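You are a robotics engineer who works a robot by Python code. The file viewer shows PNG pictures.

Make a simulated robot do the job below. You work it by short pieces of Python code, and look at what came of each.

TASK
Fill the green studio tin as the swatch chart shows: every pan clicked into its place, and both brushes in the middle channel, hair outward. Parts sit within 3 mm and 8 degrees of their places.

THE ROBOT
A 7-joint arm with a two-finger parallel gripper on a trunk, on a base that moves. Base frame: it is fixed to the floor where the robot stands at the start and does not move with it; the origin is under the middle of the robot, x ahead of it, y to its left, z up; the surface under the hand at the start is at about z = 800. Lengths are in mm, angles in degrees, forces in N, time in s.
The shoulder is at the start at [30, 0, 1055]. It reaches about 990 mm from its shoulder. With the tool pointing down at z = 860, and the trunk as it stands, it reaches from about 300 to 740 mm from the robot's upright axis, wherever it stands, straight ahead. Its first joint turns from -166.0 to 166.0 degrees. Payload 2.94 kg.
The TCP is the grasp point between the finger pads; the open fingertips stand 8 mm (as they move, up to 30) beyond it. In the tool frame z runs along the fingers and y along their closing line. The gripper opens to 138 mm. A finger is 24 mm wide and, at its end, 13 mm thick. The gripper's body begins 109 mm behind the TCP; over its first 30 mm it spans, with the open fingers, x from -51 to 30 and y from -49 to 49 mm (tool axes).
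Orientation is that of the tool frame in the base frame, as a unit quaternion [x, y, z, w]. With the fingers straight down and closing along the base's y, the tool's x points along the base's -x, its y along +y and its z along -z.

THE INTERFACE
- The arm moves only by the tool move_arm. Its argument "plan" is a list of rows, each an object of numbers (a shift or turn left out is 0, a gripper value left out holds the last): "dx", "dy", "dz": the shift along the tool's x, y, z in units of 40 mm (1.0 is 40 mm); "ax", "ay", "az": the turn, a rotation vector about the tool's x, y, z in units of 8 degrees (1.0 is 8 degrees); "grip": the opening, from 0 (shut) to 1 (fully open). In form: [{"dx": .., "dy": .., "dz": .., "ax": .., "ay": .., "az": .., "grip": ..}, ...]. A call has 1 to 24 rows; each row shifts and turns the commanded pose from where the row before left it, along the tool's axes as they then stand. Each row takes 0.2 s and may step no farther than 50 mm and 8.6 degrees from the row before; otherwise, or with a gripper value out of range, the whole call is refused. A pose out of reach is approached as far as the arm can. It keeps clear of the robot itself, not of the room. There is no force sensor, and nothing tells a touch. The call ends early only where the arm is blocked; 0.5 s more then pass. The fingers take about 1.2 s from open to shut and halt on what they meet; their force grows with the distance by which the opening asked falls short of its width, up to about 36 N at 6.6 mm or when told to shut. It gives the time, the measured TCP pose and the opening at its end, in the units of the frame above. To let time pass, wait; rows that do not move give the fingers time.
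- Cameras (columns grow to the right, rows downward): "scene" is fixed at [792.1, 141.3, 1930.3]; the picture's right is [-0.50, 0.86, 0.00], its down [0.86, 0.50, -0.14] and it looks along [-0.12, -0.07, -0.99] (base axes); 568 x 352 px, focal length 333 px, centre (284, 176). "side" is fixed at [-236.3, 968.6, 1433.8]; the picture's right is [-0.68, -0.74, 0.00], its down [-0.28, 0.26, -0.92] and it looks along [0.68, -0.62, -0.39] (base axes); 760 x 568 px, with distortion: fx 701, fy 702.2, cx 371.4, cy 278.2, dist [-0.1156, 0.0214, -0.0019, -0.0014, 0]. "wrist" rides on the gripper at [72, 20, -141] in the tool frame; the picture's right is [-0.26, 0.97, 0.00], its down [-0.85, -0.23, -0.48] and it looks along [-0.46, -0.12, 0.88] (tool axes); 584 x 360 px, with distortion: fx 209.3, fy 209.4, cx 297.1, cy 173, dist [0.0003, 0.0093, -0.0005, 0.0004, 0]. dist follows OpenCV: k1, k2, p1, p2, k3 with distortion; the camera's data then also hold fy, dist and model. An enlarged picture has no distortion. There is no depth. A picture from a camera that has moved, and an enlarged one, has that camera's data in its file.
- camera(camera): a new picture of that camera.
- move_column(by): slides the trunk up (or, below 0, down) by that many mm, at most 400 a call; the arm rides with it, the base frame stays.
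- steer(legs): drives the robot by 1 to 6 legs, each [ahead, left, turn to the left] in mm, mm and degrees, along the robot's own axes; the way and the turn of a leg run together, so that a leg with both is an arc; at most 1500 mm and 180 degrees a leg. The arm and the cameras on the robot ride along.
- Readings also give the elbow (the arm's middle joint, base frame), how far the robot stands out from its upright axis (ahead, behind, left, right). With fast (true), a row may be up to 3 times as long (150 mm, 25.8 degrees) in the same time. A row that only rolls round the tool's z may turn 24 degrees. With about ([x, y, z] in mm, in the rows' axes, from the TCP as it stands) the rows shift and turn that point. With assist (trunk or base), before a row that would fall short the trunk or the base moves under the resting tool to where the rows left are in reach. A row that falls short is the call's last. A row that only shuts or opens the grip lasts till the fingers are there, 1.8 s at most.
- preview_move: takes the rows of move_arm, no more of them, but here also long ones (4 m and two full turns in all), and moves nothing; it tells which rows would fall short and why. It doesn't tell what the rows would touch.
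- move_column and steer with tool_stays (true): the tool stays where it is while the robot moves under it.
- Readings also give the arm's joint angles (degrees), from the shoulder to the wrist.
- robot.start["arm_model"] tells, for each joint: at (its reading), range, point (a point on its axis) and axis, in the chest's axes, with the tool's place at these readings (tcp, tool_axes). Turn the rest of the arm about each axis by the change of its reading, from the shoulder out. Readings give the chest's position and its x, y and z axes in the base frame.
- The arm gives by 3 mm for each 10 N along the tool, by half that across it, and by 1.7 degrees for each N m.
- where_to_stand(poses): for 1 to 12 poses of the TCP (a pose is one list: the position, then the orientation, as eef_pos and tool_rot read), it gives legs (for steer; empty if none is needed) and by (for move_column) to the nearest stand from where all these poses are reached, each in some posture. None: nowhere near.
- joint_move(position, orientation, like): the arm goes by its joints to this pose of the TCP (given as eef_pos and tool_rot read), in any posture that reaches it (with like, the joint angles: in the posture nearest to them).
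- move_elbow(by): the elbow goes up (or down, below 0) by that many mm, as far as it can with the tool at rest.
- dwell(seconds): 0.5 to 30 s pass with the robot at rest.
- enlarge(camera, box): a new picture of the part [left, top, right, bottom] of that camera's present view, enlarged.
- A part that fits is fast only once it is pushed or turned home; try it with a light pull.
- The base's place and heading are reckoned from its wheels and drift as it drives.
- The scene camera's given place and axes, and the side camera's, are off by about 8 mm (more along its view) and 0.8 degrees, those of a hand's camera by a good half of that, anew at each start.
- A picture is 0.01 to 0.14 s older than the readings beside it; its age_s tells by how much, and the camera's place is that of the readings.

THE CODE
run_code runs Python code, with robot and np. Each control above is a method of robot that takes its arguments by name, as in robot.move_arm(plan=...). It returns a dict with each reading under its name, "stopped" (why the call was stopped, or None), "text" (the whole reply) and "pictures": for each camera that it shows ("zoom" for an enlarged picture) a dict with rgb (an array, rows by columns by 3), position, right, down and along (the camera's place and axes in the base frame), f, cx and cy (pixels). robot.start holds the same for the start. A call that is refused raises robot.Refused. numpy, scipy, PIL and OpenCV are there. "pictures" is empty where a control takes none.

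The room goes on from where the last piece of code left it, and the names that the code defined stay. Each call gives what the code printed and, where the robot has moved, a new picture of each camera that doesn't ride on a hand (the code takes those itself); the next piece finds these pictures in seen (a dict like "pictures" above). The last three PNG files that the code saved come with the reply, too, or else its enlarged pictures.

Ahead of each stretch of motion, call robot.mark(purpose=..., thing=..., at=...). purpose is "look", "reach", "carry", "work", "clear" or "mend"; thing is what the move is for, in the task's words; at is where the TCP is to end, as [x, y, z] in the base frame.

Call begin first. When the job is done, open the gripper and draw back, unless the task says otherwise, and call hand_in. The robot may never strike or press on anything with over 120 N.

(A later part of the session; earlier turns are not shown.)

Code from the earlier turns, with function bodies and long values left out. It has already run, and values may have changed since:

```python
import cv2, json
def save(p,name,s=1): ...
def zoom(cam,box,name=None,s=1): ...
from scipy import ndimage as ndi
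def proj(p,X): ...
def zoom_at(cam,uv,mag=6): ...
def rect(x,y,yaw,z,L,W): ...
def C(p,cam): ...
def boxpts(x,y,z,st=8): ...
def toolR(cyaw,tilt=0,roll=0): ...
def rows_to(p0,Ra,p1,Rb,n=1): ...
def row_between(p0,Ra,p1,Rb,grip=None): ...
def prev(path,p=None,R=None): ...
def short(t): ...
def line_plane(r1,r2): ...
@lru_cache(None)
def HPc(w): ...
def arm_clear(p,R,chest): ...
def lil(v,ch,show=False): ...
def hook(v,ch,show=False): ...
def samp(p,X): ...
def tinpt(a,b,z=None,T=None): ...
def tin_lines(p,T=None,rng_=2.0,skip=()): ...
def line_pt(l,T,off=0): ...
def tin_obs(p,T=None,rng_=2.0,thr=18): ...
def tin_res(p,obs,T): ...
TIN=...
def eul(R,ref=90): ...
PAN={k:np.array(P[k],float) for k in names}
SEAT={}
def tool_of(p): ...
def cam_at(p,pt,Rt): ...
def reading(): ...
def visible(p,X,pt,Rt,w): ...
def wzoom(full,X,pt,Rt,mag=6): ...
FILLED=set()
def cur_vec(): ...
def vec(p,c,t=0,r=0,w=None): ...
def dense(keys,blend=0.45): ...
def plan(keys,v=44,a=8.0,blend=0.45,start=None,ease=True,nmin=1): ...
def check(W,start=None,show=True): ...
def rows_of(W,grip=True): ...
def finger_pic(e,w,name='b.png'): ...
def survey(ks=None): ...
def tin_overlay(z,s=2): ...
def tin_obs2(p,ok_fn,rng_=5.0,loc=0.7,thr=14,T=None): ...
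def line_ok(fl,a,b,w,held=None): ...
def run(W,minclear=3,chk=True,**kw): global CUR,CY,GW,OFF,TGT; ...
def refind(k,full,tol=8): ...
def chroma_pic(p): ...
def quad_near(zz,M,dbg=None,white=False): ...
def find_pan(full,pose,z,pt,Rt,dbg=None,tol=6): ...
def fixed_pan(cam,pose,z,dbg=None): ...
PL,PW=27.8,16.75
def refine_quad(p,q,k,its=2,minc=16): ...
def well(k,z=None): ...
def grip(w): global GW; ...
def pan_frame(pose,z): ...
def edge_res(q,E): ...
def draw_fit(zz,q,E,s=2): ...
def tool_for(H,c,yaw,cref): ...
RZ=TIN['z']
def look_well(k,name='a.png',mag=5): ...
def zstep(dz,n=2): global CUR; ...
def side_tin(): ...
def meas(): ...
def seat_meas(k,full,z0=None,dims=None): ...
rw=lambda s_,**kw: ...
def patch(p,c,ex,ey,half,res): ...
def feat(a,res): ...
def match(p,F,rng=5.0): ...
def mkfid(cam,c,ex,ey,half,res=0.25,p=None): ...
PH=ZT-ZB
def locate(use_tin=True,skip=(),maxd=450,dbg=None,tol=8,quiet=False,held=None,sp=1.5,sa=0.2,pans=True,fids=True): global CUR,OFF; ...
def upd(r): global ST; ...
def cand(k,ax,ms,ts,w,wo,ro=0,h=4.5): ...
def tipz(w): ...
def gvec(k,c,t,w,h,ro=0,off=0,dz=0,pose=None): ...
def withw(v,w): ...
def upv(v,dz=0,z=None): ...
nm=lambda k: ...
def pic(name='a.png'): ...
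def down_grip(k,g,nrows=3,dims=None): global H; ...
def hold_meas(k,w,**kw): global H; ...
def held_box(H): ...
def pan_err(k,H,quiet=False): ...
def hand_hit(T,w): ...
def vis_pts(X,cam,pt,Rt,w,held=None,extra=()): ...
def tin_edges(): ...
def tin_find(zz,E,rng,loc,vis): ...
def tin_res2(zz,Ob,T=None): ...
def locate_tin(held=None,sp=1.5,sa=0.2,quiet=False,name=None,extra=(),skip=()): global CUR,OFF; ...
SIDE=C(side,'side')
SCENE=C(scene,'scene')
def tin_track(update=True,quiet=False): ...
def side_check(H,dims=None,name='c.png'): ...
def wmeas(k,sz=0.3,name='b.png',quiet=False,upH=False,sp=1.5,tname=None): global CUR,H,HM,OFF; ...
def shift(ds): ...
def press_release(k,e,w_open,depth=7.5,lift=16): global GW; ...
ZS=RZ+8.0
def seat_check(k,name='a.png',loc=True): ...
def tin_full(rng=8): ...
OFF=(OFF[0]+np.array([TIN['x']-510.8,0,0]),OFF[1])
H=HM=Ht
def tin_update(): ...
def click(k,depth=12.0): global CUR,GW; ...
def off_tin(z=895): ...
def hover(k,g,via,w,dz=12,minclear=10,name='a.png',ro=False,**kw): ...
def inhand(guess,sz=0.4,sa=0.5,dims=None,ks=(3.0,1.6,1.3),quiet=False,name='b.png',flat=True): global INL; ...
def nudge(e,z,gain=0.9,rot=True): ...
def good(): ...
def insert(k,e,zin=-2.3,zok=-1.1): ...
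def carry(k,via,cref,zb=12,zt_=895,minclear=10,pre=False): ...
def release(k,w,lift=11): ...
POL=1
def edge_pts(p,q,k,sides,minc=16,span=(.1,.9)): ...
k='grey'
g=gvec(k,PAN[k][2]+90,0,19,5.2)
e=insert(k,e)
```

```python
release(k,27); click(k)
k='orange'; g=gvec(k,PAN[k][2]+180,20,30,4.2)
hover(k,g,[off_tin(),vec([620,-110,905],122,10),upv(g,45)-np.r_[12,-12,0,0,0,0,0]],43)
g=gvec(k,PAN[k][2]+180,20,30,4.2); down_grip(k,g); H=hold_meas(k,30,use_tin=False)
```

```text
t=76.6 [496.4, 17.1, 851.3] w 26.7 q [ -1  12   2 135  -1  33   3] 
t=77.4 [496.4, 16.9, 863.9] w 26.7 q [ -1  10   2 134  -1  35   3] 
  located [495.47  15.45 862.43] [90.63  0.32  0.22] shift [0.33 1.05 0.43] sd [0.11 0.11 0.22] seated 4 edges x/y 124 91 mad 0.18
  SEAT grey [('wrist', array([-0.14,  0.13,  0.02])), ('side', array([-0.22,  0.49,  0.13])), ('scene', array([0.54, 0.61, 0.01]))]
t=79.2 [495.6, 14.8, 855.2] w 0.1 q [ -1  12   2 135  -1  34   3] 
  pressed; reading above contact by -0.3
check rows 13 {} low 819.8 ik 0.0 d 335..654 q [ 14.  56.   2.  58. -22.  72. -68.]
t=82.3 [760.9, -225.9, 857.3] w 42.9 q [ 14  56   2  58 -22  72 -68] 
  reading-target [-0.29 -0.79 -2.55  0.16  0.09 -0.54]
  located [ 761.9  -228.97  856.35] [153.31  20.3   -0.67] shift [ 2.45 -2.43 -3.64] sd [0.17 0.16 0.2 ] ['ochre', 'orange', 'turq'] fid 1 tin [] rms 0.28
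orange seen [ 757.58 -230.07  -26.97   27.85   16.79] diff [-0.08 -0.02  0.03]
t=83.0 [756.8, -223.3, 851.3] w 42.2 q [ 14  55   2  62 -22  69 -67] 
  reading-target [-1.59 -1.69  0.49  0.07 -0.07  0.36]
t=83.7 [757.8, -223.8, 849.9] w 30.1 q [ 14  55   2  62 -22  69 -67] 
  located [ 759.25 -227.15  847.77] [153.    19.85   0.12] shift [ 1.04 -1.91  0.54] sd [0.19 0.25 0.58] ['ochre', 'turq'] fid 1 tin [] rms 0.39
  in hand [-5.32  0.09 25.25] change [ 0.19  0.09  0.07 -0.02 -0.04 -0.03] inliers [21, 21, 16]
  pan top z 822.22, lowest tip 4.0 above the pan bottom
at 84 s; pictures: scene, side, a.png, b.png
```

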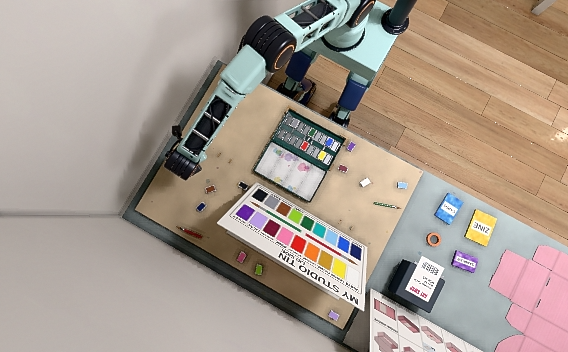

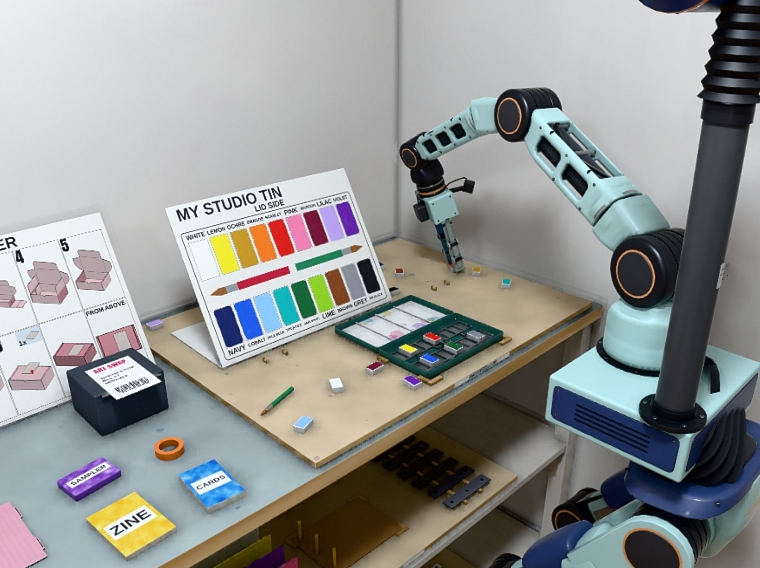

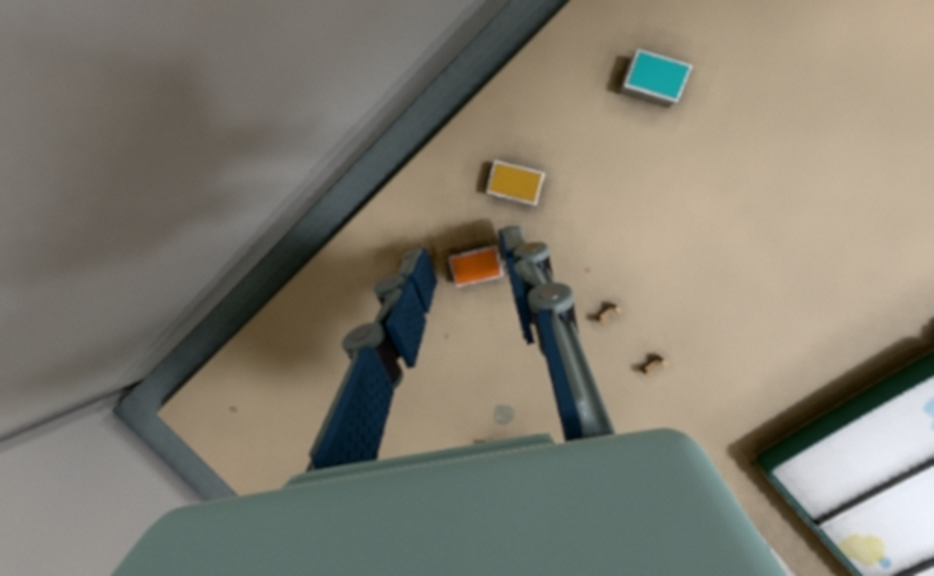

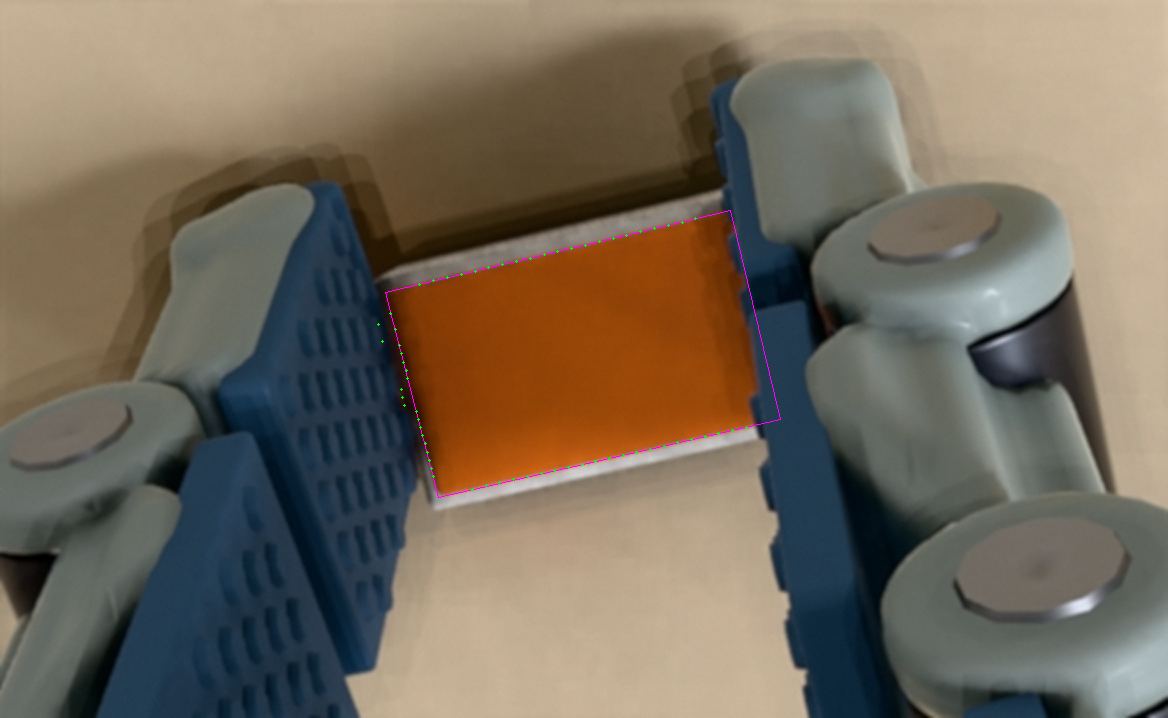

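```python
def tin_height(a,b,m=0.4):
    ab=np.abs(b); aa=np.abs(a); h=np.full(a.shape,-3.0)
    h[(aa>8.5-m)&(aa<43.8+m)&(ab<100.8+m)]=0
    h[(aa<8.4+m)&((ab<2+m)|((aa>5-m)&((np.abs(ab-14.1)<2+m)|(np.abs(ab-61)<2+m))))]=5.5
    for r,j in FILLED: h[(np.abs(a-r*TIN['row'])<15+m)&(np.abs(b-(j-4)*TIN['pitch'])<9.5+m)]=7.8
    h[(aa>58.5)|(ab>107)]=10.8
    return h
def depth_limit(k,cref,w):
    tg=tool_for(H,well(k,RZ+PH),TIN['yaw'],cref); R=toolR(*tg[3:6]); e=tipz(w)
    F=np.vstack([boxpts((-12,12),(w/2+.1,w/2+14.5),(e-25,e),0.8)*[1,s,1] for s in (1,-1)])@R.T+tg[:3]
    c,s=np.cos(np.radians(TIN['yaw'])),np.sin(np.radians(TIN['yaw'])); dx,dy=F[:,0]-TIN['x'],F[:,1]-TIN['y']
    h=tin_height(dx*c+dy*s,-dx*s+dy*c); g=F[:,2]-RZ-h; i=np.argmin(g); print('  fingertips allow %.1f mm (obstacle height %.1f)'%(g[i],h[i])); return g[i]
dl=depth_limit(k,180,30)
e=carry(k,[upv(cur_vec(),30),vec([650,-60,900],166,20)],180)
e=insert(k,e,zin=max(-2.3,-dl+0.2))
```

```text
fingertips allow 2.3 mm (obstacle height 5.5)
check rows 12 {} low 828.1 ik 0.0 d 425..642 q [-17.  24.  14. 118. -29.  53. -40.]
t=86.6 [544.9, 108.2, 869.4] w 30.1 q [-16  24  14 117 -29  53 -41] 
  reading-target [ 0.87 -3.32  1.04 -0.21 -0.1  -0.4 ]
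  in hand [-5.33  0.1  25.23] change [-0.01  0.01 -0.01  0.01  0.   -0.01] inliers [21, 21, 21]
  located [544.09 107.62 868.4 ] [180.3   19.07   0.02] shift [-0.71  0.07  1.16] sd [0.18 0.19 0.25] seated 2 edges x/y 127 81 mad 0.13
  >> orange bottom rel. well [-0.8   0.54 13.13 -0.45  0.06 -0.77]
t=87.3 [546.4, 109.9, 858.9] w 30.1 q [-17  25  13 118 -30  52 -40] 
  reading-target [ 1.94  0.99 -0.25  0.05 -0.02  0.06]
  >> orange bottom rel. well [ 0.25  1.39  1.75  0.05  0.1  -0.85]
t=88.2 [546.2, 109.8, 858.9] w 30.1 q [-17  25  13 118 -30  52 -40] 
  reading-target [-0.01  1.13  0.28 -0.02 -0.03  0.07]
  >> orange bottom rel. well [ 0.09  1.24  1.6   0.07  0.08 -0.95]
t=89.1 [544.4, 108.8, 856.5] w 30.1 q [-17  25  13 118 -30  52 -40] 
  reading-target [ 0.56 -0.73 -0.33 -0.16  0.22 -0.08]
  >> orange bottom rel. well [-0.6   0.2   1.1   0.02  0.1  -0.93]
t=90.0 [545.6, 107.8, 853.9] w 30.1 q [-17  25  13 118 -30  51 -40] 
  reading-target [-1.95  0.43  0.28  0.08 -0.1  -0.08]
  tin moved [0.27 0.17 0.07] 168
  >> orange bottom rel. well [-0.07 -0.12 -1.52 -0.05  0.15 -0.89]
at 90 s; pictures: scene, side, b.png
```

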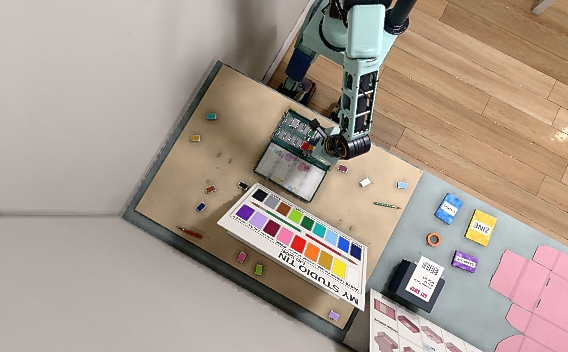

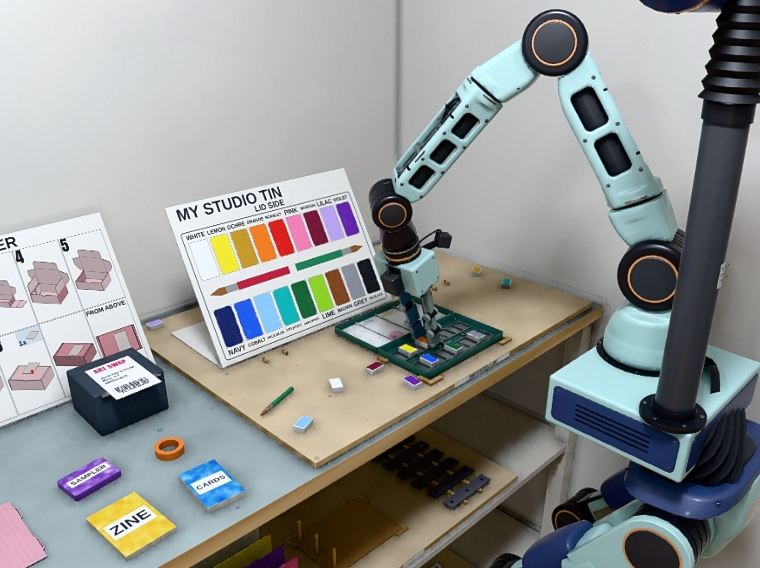

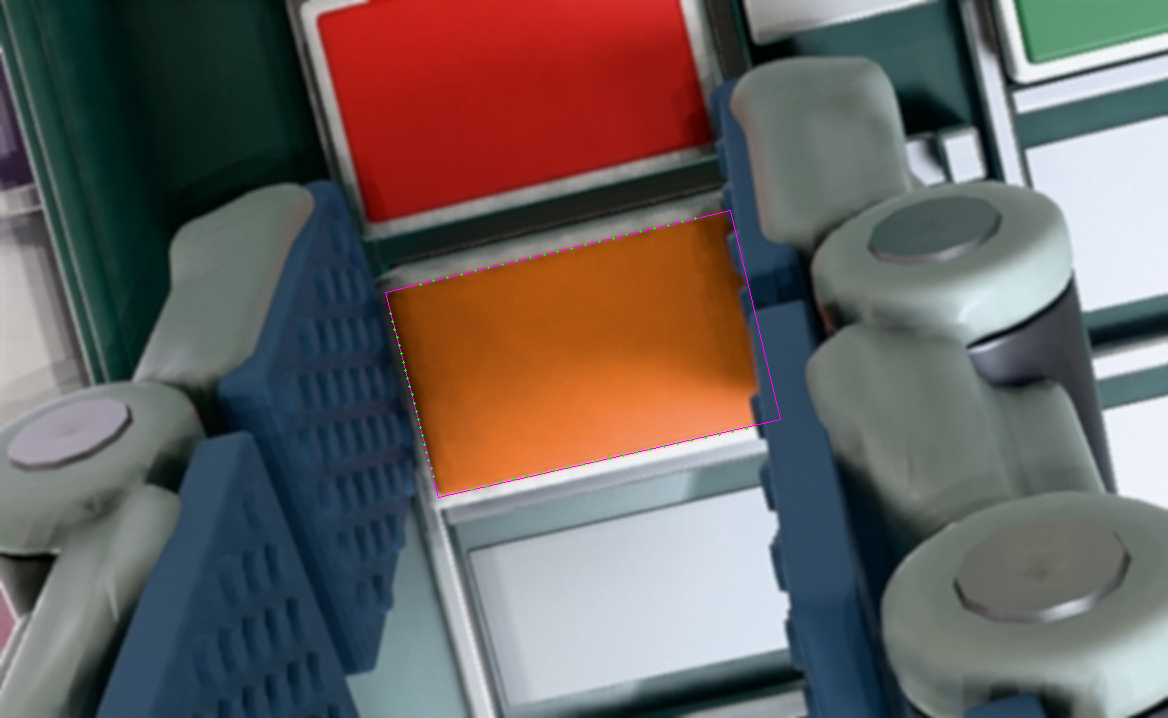

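```python
def insert(k,e,zin=-2.3,zok=-1.0):
    good(); prev=None
    for i in range(3):
        if e[2]<2.6 and np.abs(e[:2]).max()<0.8 and abs(e[3])<0.6: break
        assert i==0 or np.abs(e[:2]).max()<2.8
        nudge(e,1.6 if i==0 else min(e[2],1.0),gain=0.95 if i==0 else 1.15); e=wmeas(k,quiet=True); good()
    assert np.abs(e[:2]).max()<1.1
    nudge(e,zin,gain=1.1,rot=False); e=wmeas(k,quiet=True); good()
    for i in range(2):
        if e[2]<zok: break
        d=-1.5*e[:2]; d*=min(1,1.3/np.abs(d).max())
        shift([(d[0]*.6,d[1]*.6,0.6),(d[0]*.4,d[1]*.4,-0.9)]); e=wmeas(k,quiet=True,sp=2); good()
    return e
release(k,35); click(k)
k='turq'; g=gvec(k,PAN[k][2]+180,20,30,4.5)
hover(k,g,[off_tin(),vec([580,-70,905],152,20),upv(g,45)-np.r_[4,-15,0,0,0,0,0]],43)
g=gvec(k,PAN[k][2]+180,20,30,4.5); down_grip(k,g); H=hold_meas(k,30,use_tin=False); dl=depth_limit(k,180,30)
```

```text
t=90.7 [545.4, 108.7, 853.6] w 34.6 q [-17  25  13 118 -30  51 -40] 
t=91.5 [544.7, 107.8, 865.6] w 34.6 q [-16  24  14 118 -29  52 -41] 
  tin moved [-2.08  0.06  0.03] 170
  located [544.38 107.16 865.42] [180.64  18.67   0.32] shift [-0.69  0.43 -0.32] sd [0.16 0.16 0.23] seated 2 edges x/y 137 79 mad 0.14
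  SEAT orange [('wrist', array([ 0.57, -0.07, -0.23])), ('side', array([ 0.1 ,  0.55, -0.05]))]
t=92.8 [543.5, 103.5, 858.2] w 0.0 q [-16  25  13 118 -30  51 -40] 
  pressed; reading above contact by 1.2
check rows 13 {'wallR': 44.6} low 819.3 ik 0.0 d 419..566 q [ 17.  42.  -6.  86. -13.  66. -45.]
t=96.1 [618.7, -243.1, 866.3] w 42.1 q [ 16  41  -6  87 -14  65 -45] 
  reading-target [-0.11  2.57 -0.5   0.29 -0.11  0.19]
  located [ 619.   -245.67  864.32] [121.46  20.07   0.02] shift [ 0.62 -2.62  4.04] sd [0.25 0.24 0.64] ['turq'] fid 1 tin [] rms 0.23
turq seen [ 615.18 -245.    -58.84   27.83   16.77] diff [-0.03 -0.04  0.  ]
t=96.9 [618.6, -240.7, 850.2] w 42.1 q [ 16  42  -6  87 -14  64 -44] 
  reading-target [ 1.79  0.12  0.75 -0.03  0.01 -0.02]
t=97.7 [618.4, -240.8, 850.3] w 30.1 q [ 16  42  -6  87 -14  64 -44] 
  located [ 619.23 -243.93  848.03] [121.48  20.04   0.05] shift [ 1.02 -0.73 -0.27] sd [0.7  0.56 1.41] [] fid 1 tin [] rms 0.08
  in hand [-4.66  0.14 25.92] change [ 0.41  0.14  0.29 -0.03  0.04 -0.01] inliers [21, 21, 14]
  pan top z 822.09, lowest tip 4.4 above the pan bottom
  fingertips allow 3.0 mm (obstacle height 5.5)
at 98 s; pictures: scene, side, a.png, b.png
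```

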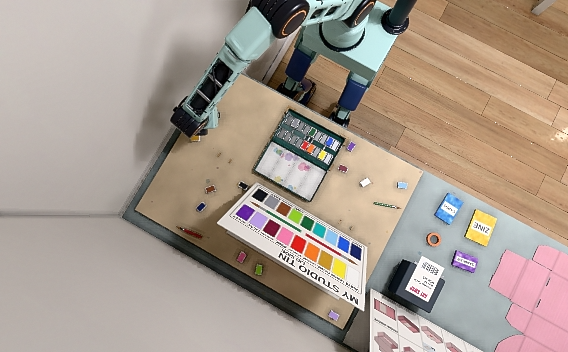

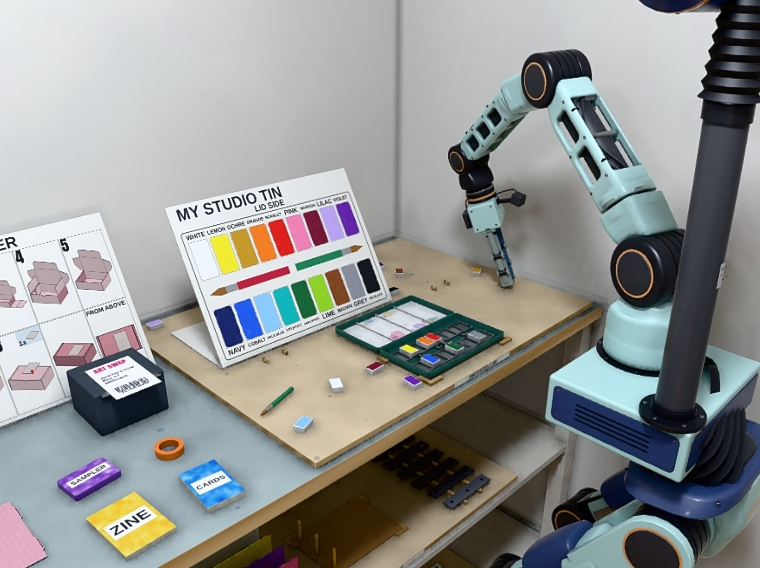

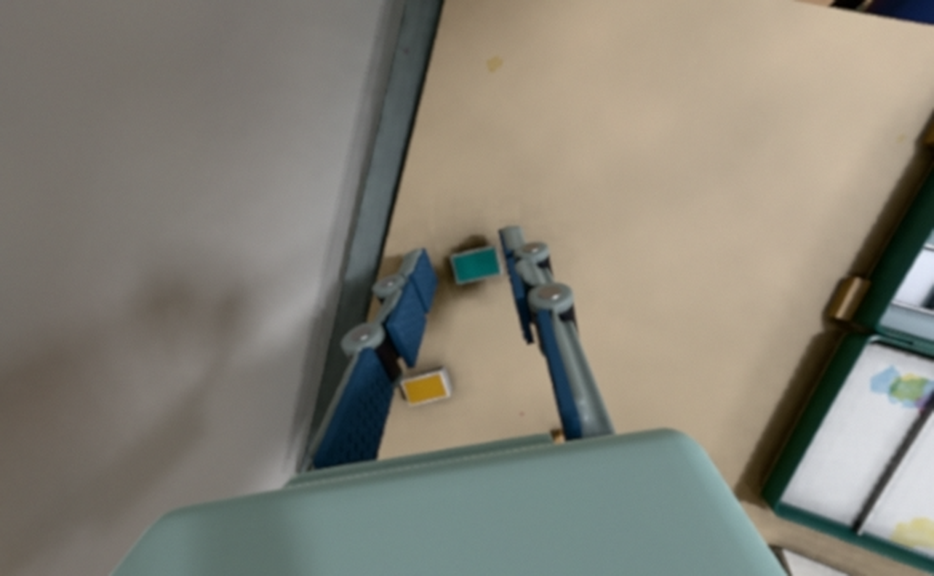

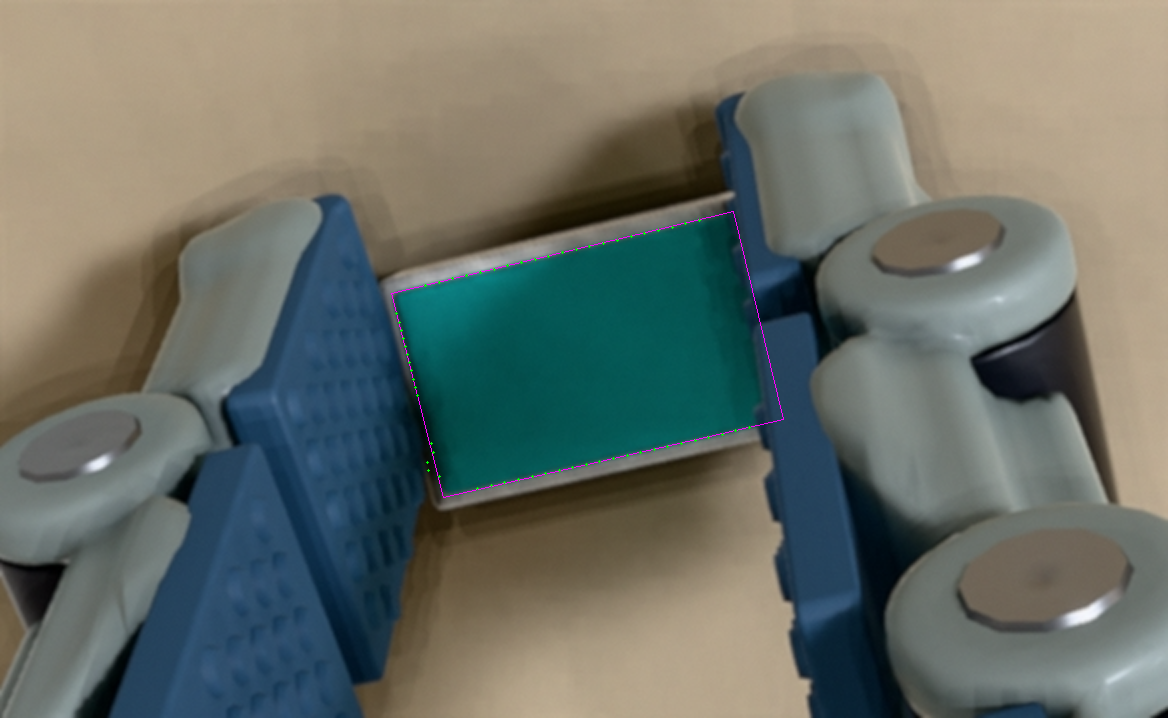

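```python
print(k, dl, cur_vec())
e=carry(k,[upv(cur_vec(),30),vec([560,-70,900],150,20)],180)
print(e)
```

```text
turq 3.0128179004260573 [ 619.23 -243.93  848.03  121.48   20.04    0.05    0.  ]
check rows 11 {'wallR': 53.6} low 828.8 ik 0.0 d 383..559 q [-19.  19.  16. 126. -28.  51. -35.]
t=100.4 [493.4, 113.6, 860.8] w 30.1 q [-20  20  15 125 -30  51 -35] 
  reading-target [ 1.98 -1.69 -1.79 -0.06  0.16 -0.37]
  in hand [-4.68  0.13 25.96] change [-0.02 -0.    0.05  0.    0.01 -0.  ] inliers [21, 21, 21]
  located [491.75 108.77 867.41] [180.84  20.2    0.02] shift [ 1.1   0.92 -0.22] sd [0.22 0.29 0.3 ] seated 0 edges x/y 30 31 mad 0.07
  >> turq bottom rel. well [ 1.04  0.84 11.75 -0.03  0.07  0.18]
[ 1.04  0.84 11.75 -0.03  0.07  0.18]
at 100 s; pictures: scene, side, b.png
```

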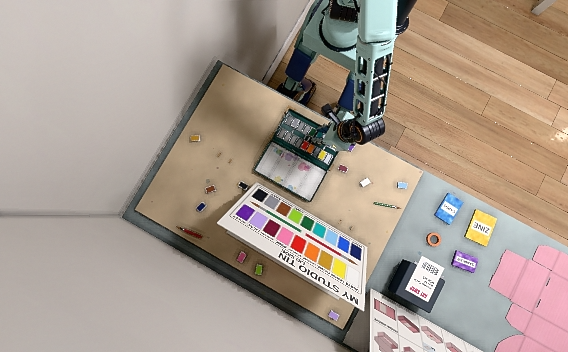

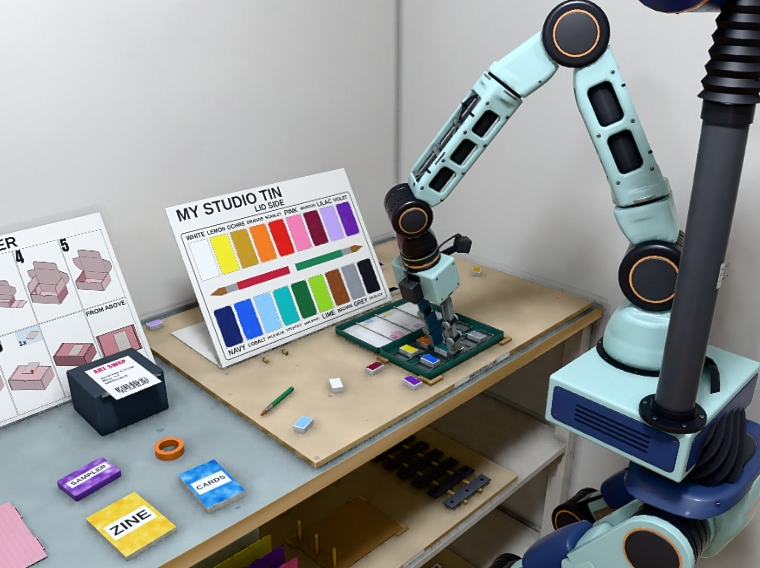

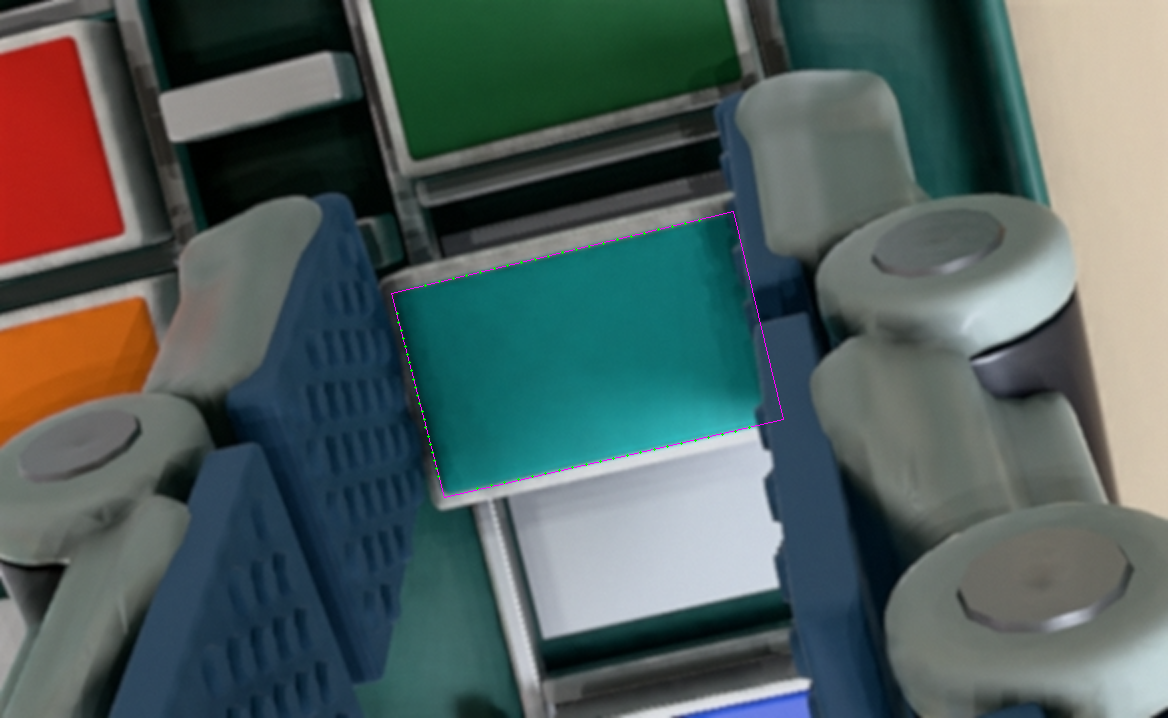

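```python
e=insert(k,e,zin=max(-2.3,-dl+0.2))
print(e)
```

```text
t=101.1 [491.7, 111.8, 857.8] w 30.1 q [-20  21  15 126 -30  50 -34] 
  reading-target [-0.14 -0.01  6.61 -0.16 -0.    0.58]
  >> turq bottom rel. well [ 1.77  3.19  1.13 -0.13 -0.19  0.55]
Traceback (most recent call last):
  File "code72", line 1, in <module>
    e=insert(k,e,zin=max(-2.3,-dl+0.2))
  File "code70", line 6, in insert
    assert i==0 or np.abs(e[:2]).max()<2.8
           ^^^^^^^^^^^^^^^^^^^^^^^^^^^^^^^
AssertionError
at 101 s; pictures: scene, side, b.png
```

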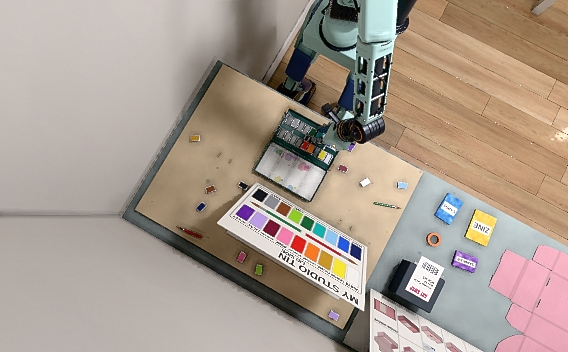

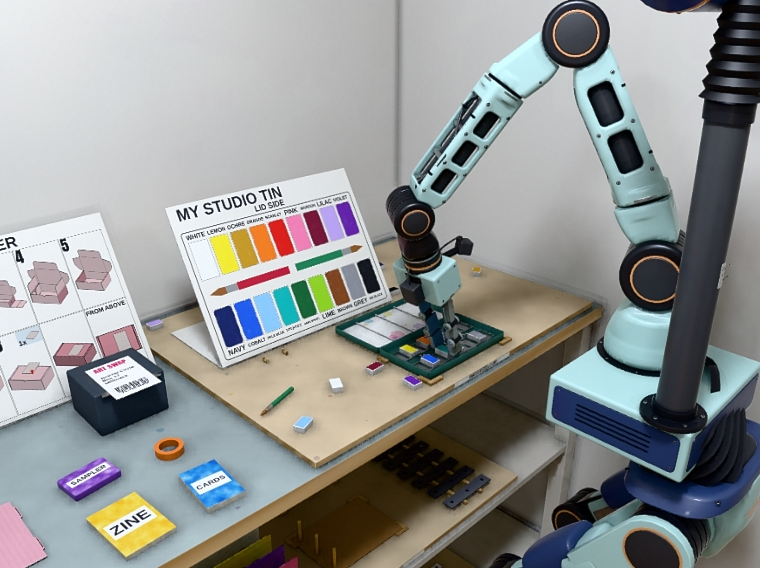

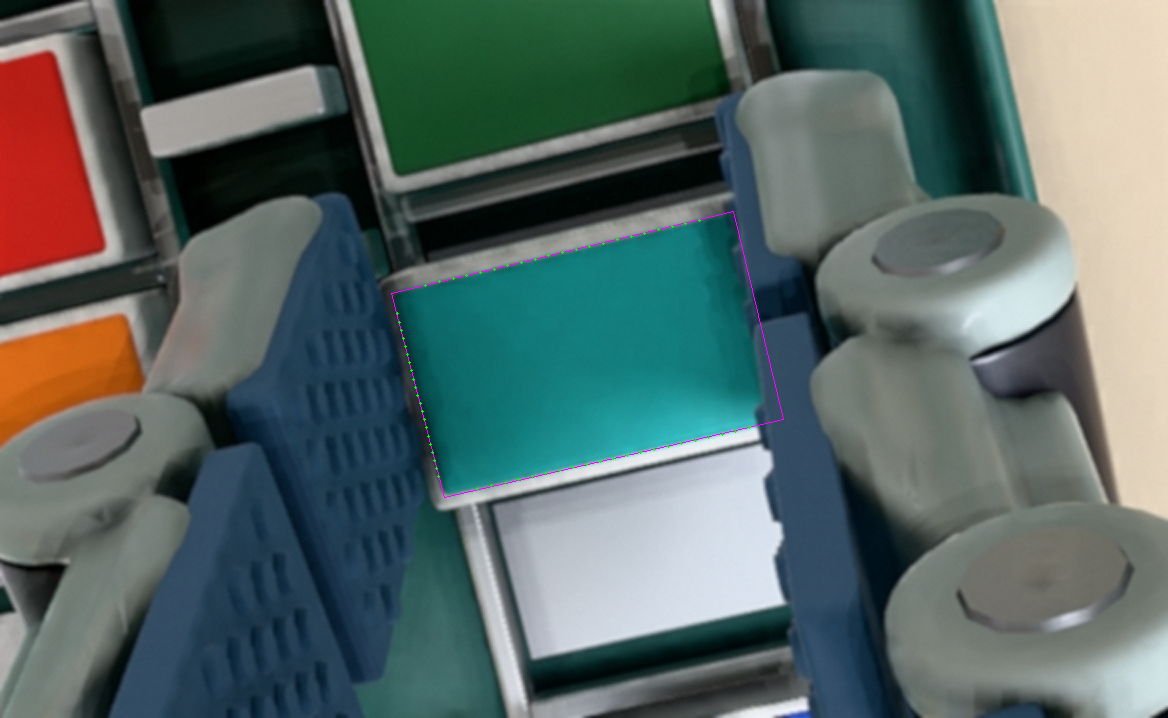

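```python
import inspect
full,pr,Rr=reading(); print(pr, cur_vec(), OFF[0], TIN)
print(ST)
z=zoom_at('side',proj(SIDE,well(k,ZS+8))[0],6); save(z,'a.png',1.3)
save(full,'b.png',2)
z=zoom_at('scene',proj(SCENE,well(k,ZS+8))[0],6); save(z,'c.png',1.3)
```

```text
[489.97 109.87 859.2 ] [492.34 111.36 856.8  180.63  20.57   0.29   0.  ] [-3.06  7.74 -0.06] {'x': np.float64(517.1369953092553), 'y': np.float64(81.55965678746598), 'yaw': np.float64(0.8183615672692152), 'z': 818.9093697023685, 'pitch': 22.146267630058816, 'row': 26.162961292813797, 'hl': 16.550959008843936}
{'stopped': None, 'text': "clock: 101.1\neef_pos: [491.7, 111.8, 857.8]\ntool_rot: [0.7, -0.691, 0.133, 0.124]\nopening: 30.1\njoint angles: [-20.1, 20.6, 14.6, 125.7, -30.2, 50.2, -33.5]\nelbow: [315.5, 64.8, 1380.3]\njoints allow a turn about the tool's z of: [290.0, -170.0]\ntrunk travel left (down, up): [-275.0, 179.0]\nrobot x, y, heading: [143.0, 0.3, -0.0]\nstands out: [399.0, 283.0, 283.0, 283.0]\nchest position: [139.3, 0.8, 1055.7]\nchest axes: [[1.0, 0.0024, 0.0012], [-0.0024, 1.0, 0.0004], [-0.0012, -0.0004, 1.0]]", 'clock': 101.1, 'eef_pos': [491.7, 111.8, 857.8], 'tool_rot': [0.7, -0.691, 0.133, 0.124], 'opening': 30.1, 'joint angles': [-20.1, 20.6, 14.6, 125.7, -30.2, 50.2, -33.5], 'elbow': [315.5, 64.8, 1380.3], "joints allow a turn about the tool's z of": [290.0, -170.0], 'trunk travel left (down, up)': [-275.0, 179.0], 'robot x, y, heading': [143.0, 0.3, -0.0], 'stands out': [399.0, 283.0, 283.0, 283.0], 'chest position': [139.3, 0.8, 1055.7], 'chest axes': [[1.0, 0.0024, 0.0012], [-0.0024, 1.0, 0.0004], [-0.0012, -0.0004, 1.0]], 'pictures': {}}
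at 101 s; pictures: a.png, b.png, c.png
```

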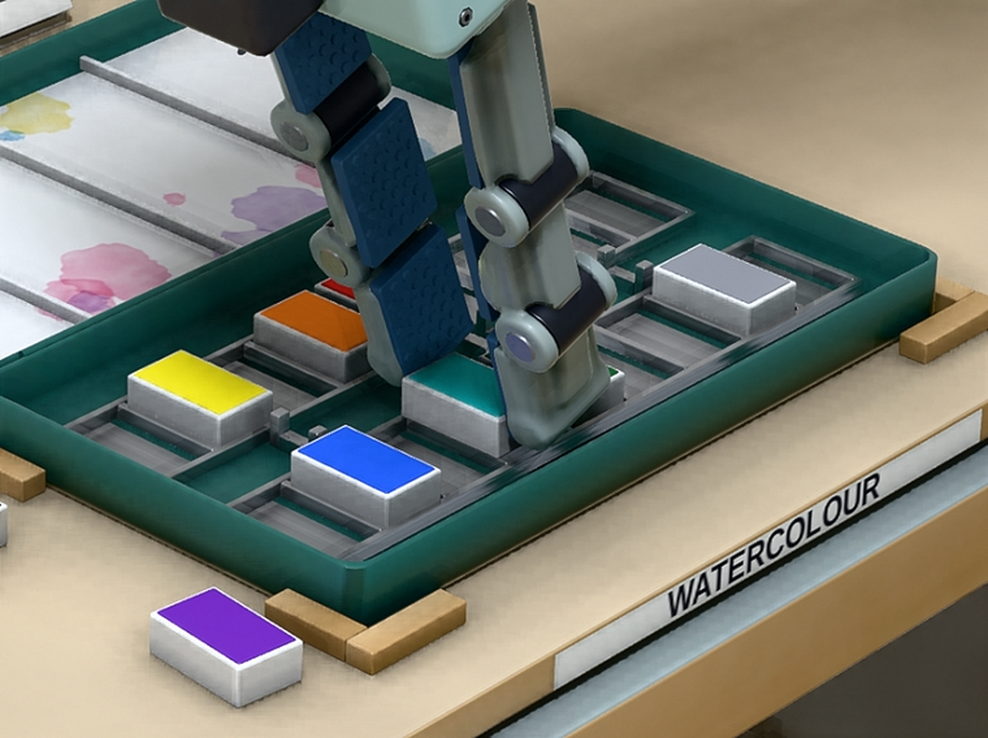

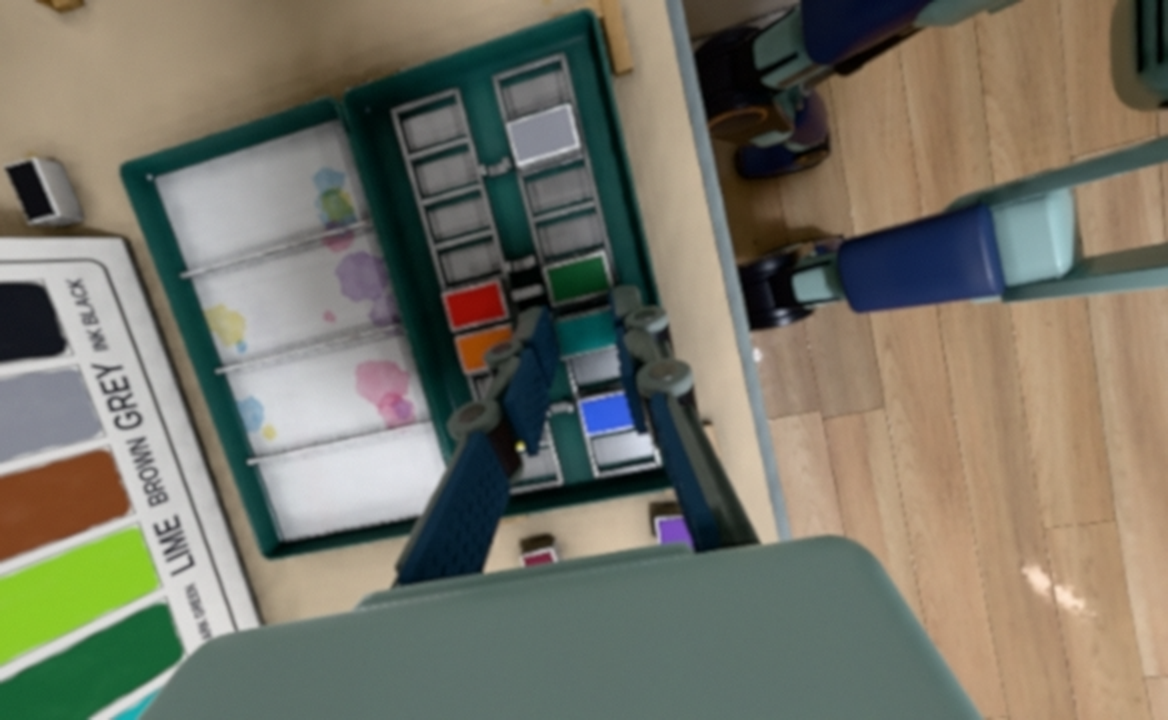

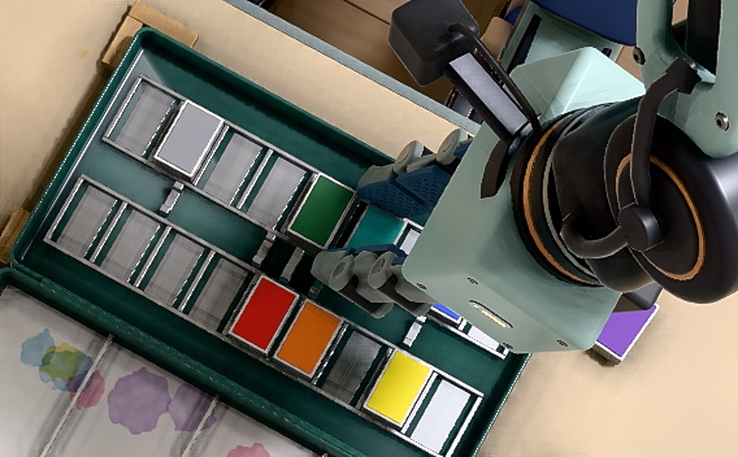

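```python
full,pr,Rr=reading()
z=zoom_at('side',proj(SIDE,well(k,ZS)+[-22,0,0])[0],12); save(z,'a.png',1.4)
z=zoom('wrist',[270,120,370,200]); save(z,'b.png',1.6)
```

```text
at 101 s; pictures: a.png, b.png
```

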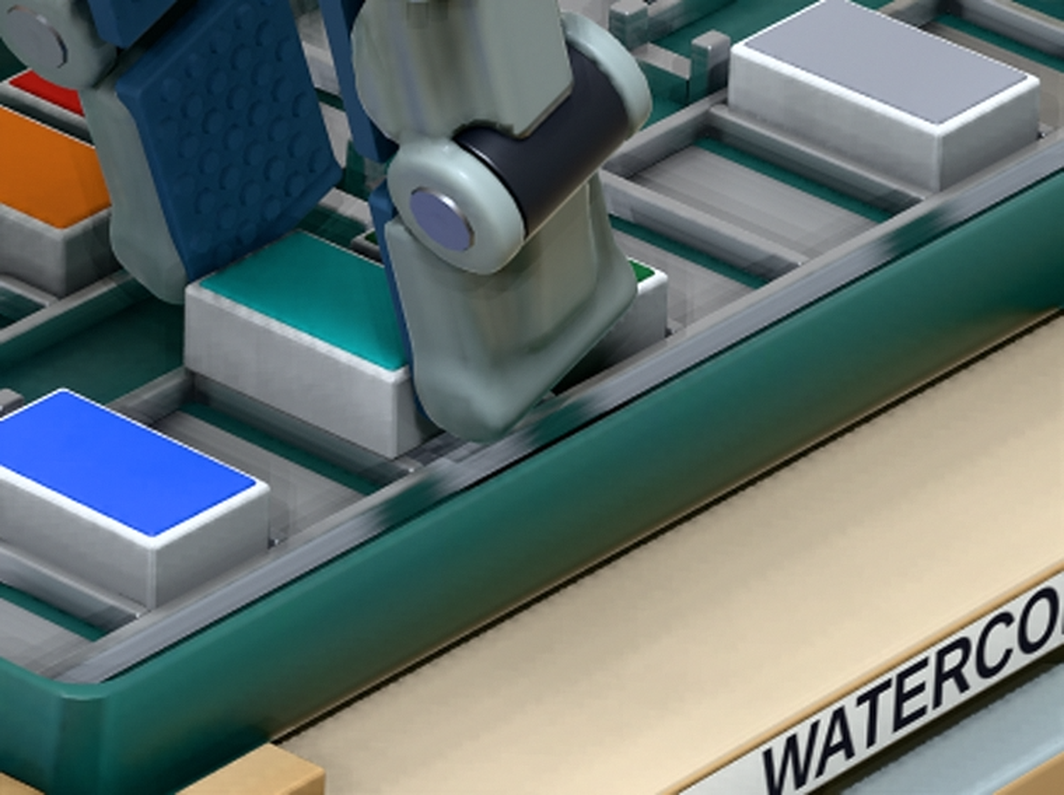

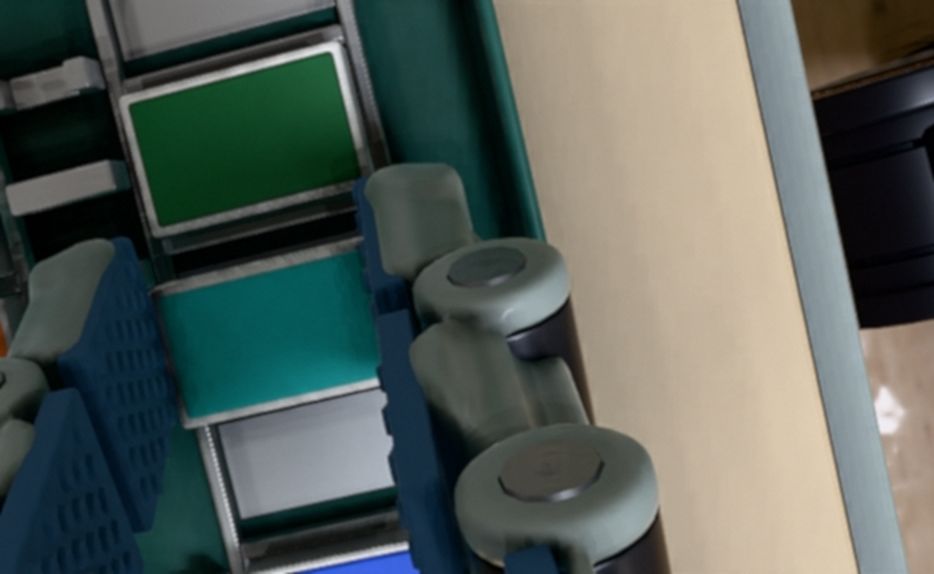

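```python
sv=(OFF,CUR)
full=locate(use_tin=True,held=held_box(HM),sp=5,sa=0.4,tol=14)
print(pan_err(k,HM))
full=locate_tin(held=held_box(HM),sp=3,name='a.png'); print(pan_err(k,HM))
loc=rect(0,0,0,0,PL,PW); M=(loc@HM[1].T+HM[0])@CUR[1].T+CUR[0]; z=C(zoom_at('side',proj(SIDE,M.mean(0))[0],10),'side')
im=z['rgb'].copy()
for MM in [M]+[rect(*p_,z_,PL,PW) for p_,z_ in SEAT.values()]:
    cv2.polylines(im,[np.round(proj(z,MM)*16).astype(np.int32)],True,(255,0,255),1,cv2.LINE_AA,4)
save(im,'b.png',1.5)
```

```text
located [491.97 111.65 856.36] [180.49  20.85   0.76] shift [-0.37  0.29 -0.44] sd [0.09 0.22 0.51] ['grey'] fid 3 tin [18] rms 0.71
  >> turq bottom rel. well [ 1.69  3.3   0.71 -0.11 -0.63  0.82]
[ 1.69  3.3   0.71 -0.11 -0.63  0.82]
  located [492.22 111.35 856.67] [180.6  20.6   0.4] shift [ 0.24 -0.3   0.31] sd [0.14 0.17 0.24] seated 2 edges x/y 111 77 mad 0.13
  >> turq bottom rel. well [ 1.72  3.17  1.   -0.13 -0.29  0.57]
[ 1.72  3.17  1.   -0.13 -0.29  0.57]
at 101 s; pictures: a.png, b.png
```

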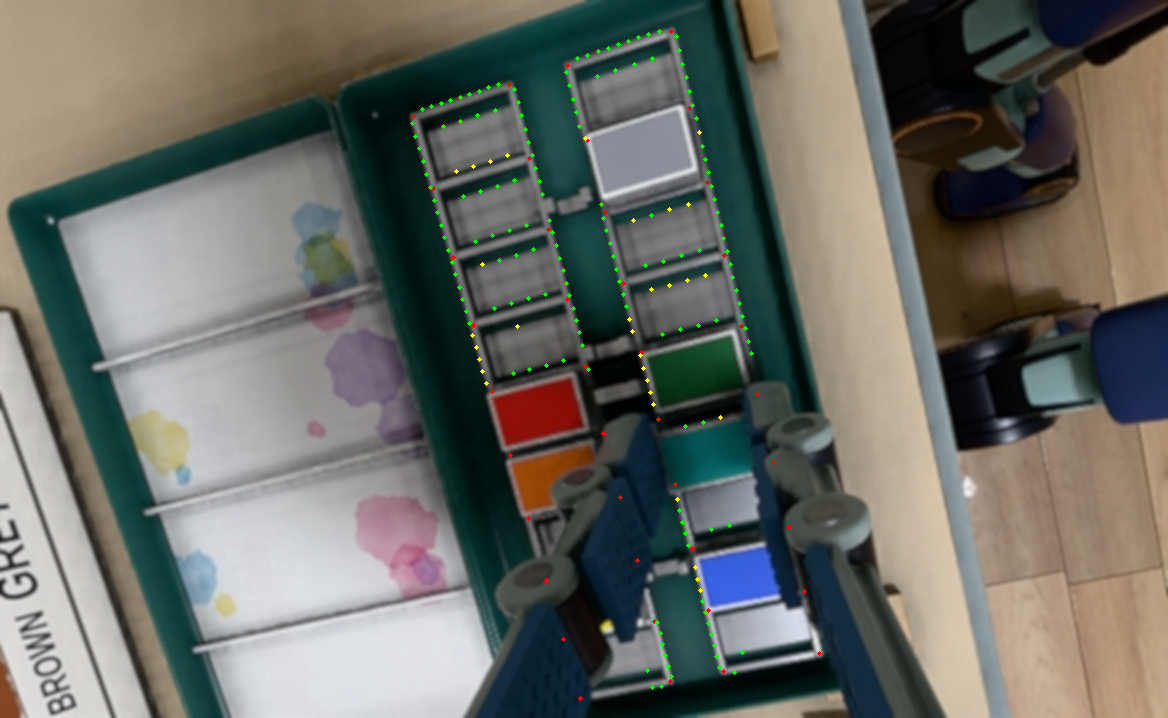

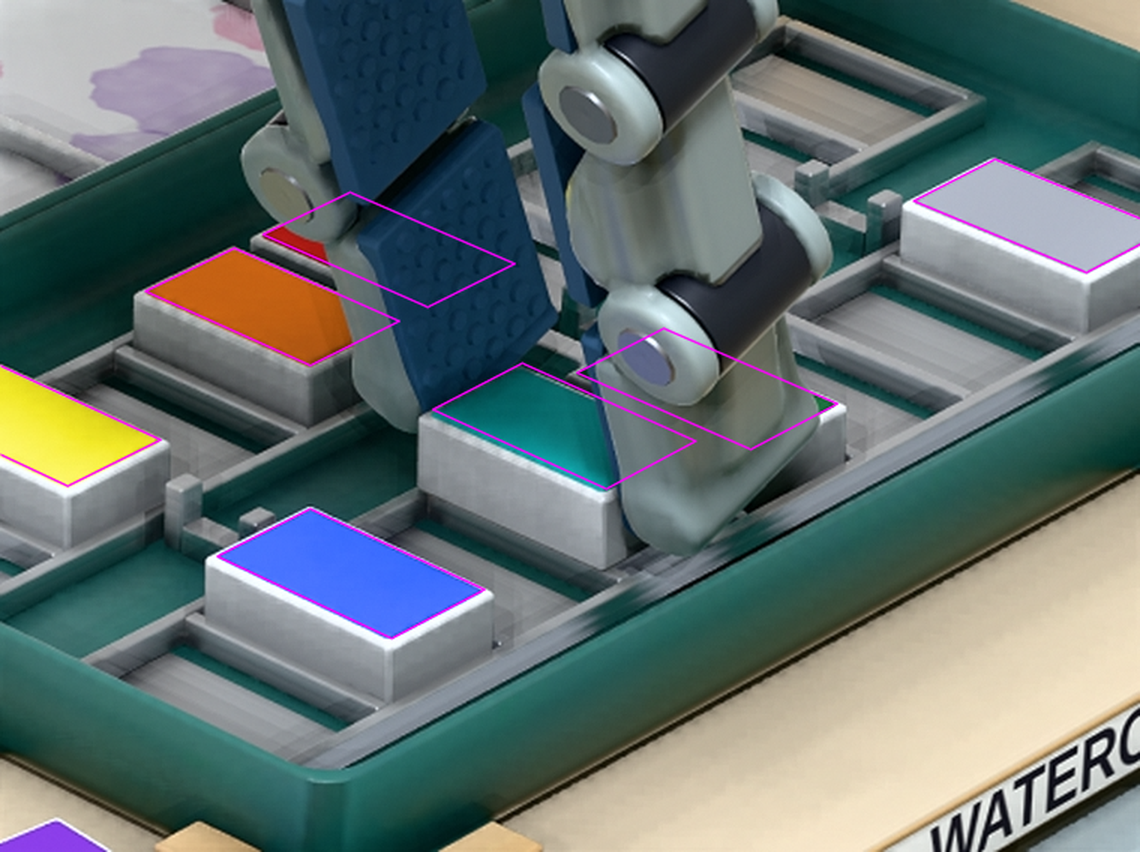

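```python
def insert(k,e,zin=-2.3,zok=-1.0):
    good(); prev=None
    for i in range(4):
        if e[2]<2.6 and np.abs(e[:2]).max()<0.8 and abs(e[3])<0.6: break
        assert i==0 or np.abs(e[:2]).max()<4
        nudge(e,1.6 if i==0 else min(max(e[2],1.0),1.3),gain=0.95 if i==0 else 1.1); e=wmeas(k,quiet=True); good()
    assert np.abs(e[:2]).max()<1.1
    nudge(e,zin,gain=1.1,rot=False); e=wmeas(k,quiet=True); good()
    for i in range(2):
        if e[2]<zok: break
        d=-1.5*e[:2]; d*=min(1,1.3/np.abs(d).max())
        shift([(d[0]*.6,d[1]*.6,0.6),(d[0]*.4,d[1]*.4,-0.9)]); e=wmeas(k,quiet=True,sp=2); good()
    return e
e=pan_err(k,HM)
e=insert(k,e,zin=max(-2.3,-dl+0.2)); print(e)
```

```text
>> turq bottom rel. well [ 1.72  3.17  1.   -0.13 -0.29  0.57]
t=101.9 [491.5, 111.5, 857.8] w 30.1 q [-20  20  15 126 -30  50 -34] 
  reading-target [ 1.54  3.2  -1.08  0.   -0.5   0.17]
  >> turq bottom rel. well [ 1.83  3.29  0.92 -0.07 -0.42  0.25]
t=102.6 [488.7, 108.6, 854.1] w 30.1 q [-20  20  14 127 -30  49 -34] 
  reading-target [-0.76 -0.35 -3.35  0.09  0.2  -0.34]
  tin moved [-1.29 -0.62  0.34] 242
  >> turq bottom rel. well [-0.01 -0.11 -2.24 -0.41 -0.01  0.31]
t=103.3 [488.7, 108.6, 854.1] w 30.1 q [-20  20  14 127 -30  49 -34] 
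  reading-target [-0.91 -0.66  0.79  0.   -0.17 -0.08]
  tin moved [-0.26  0.1   0.05] 238
  >> turq bottom rel. well [-0.   -0.07 -2.24 -0.43 -0.01  0.25]
[-0.   -0.07 -2.24 -0.43 -0.01  0.25]
at 103 s; pictures: scene, side, b.png
```

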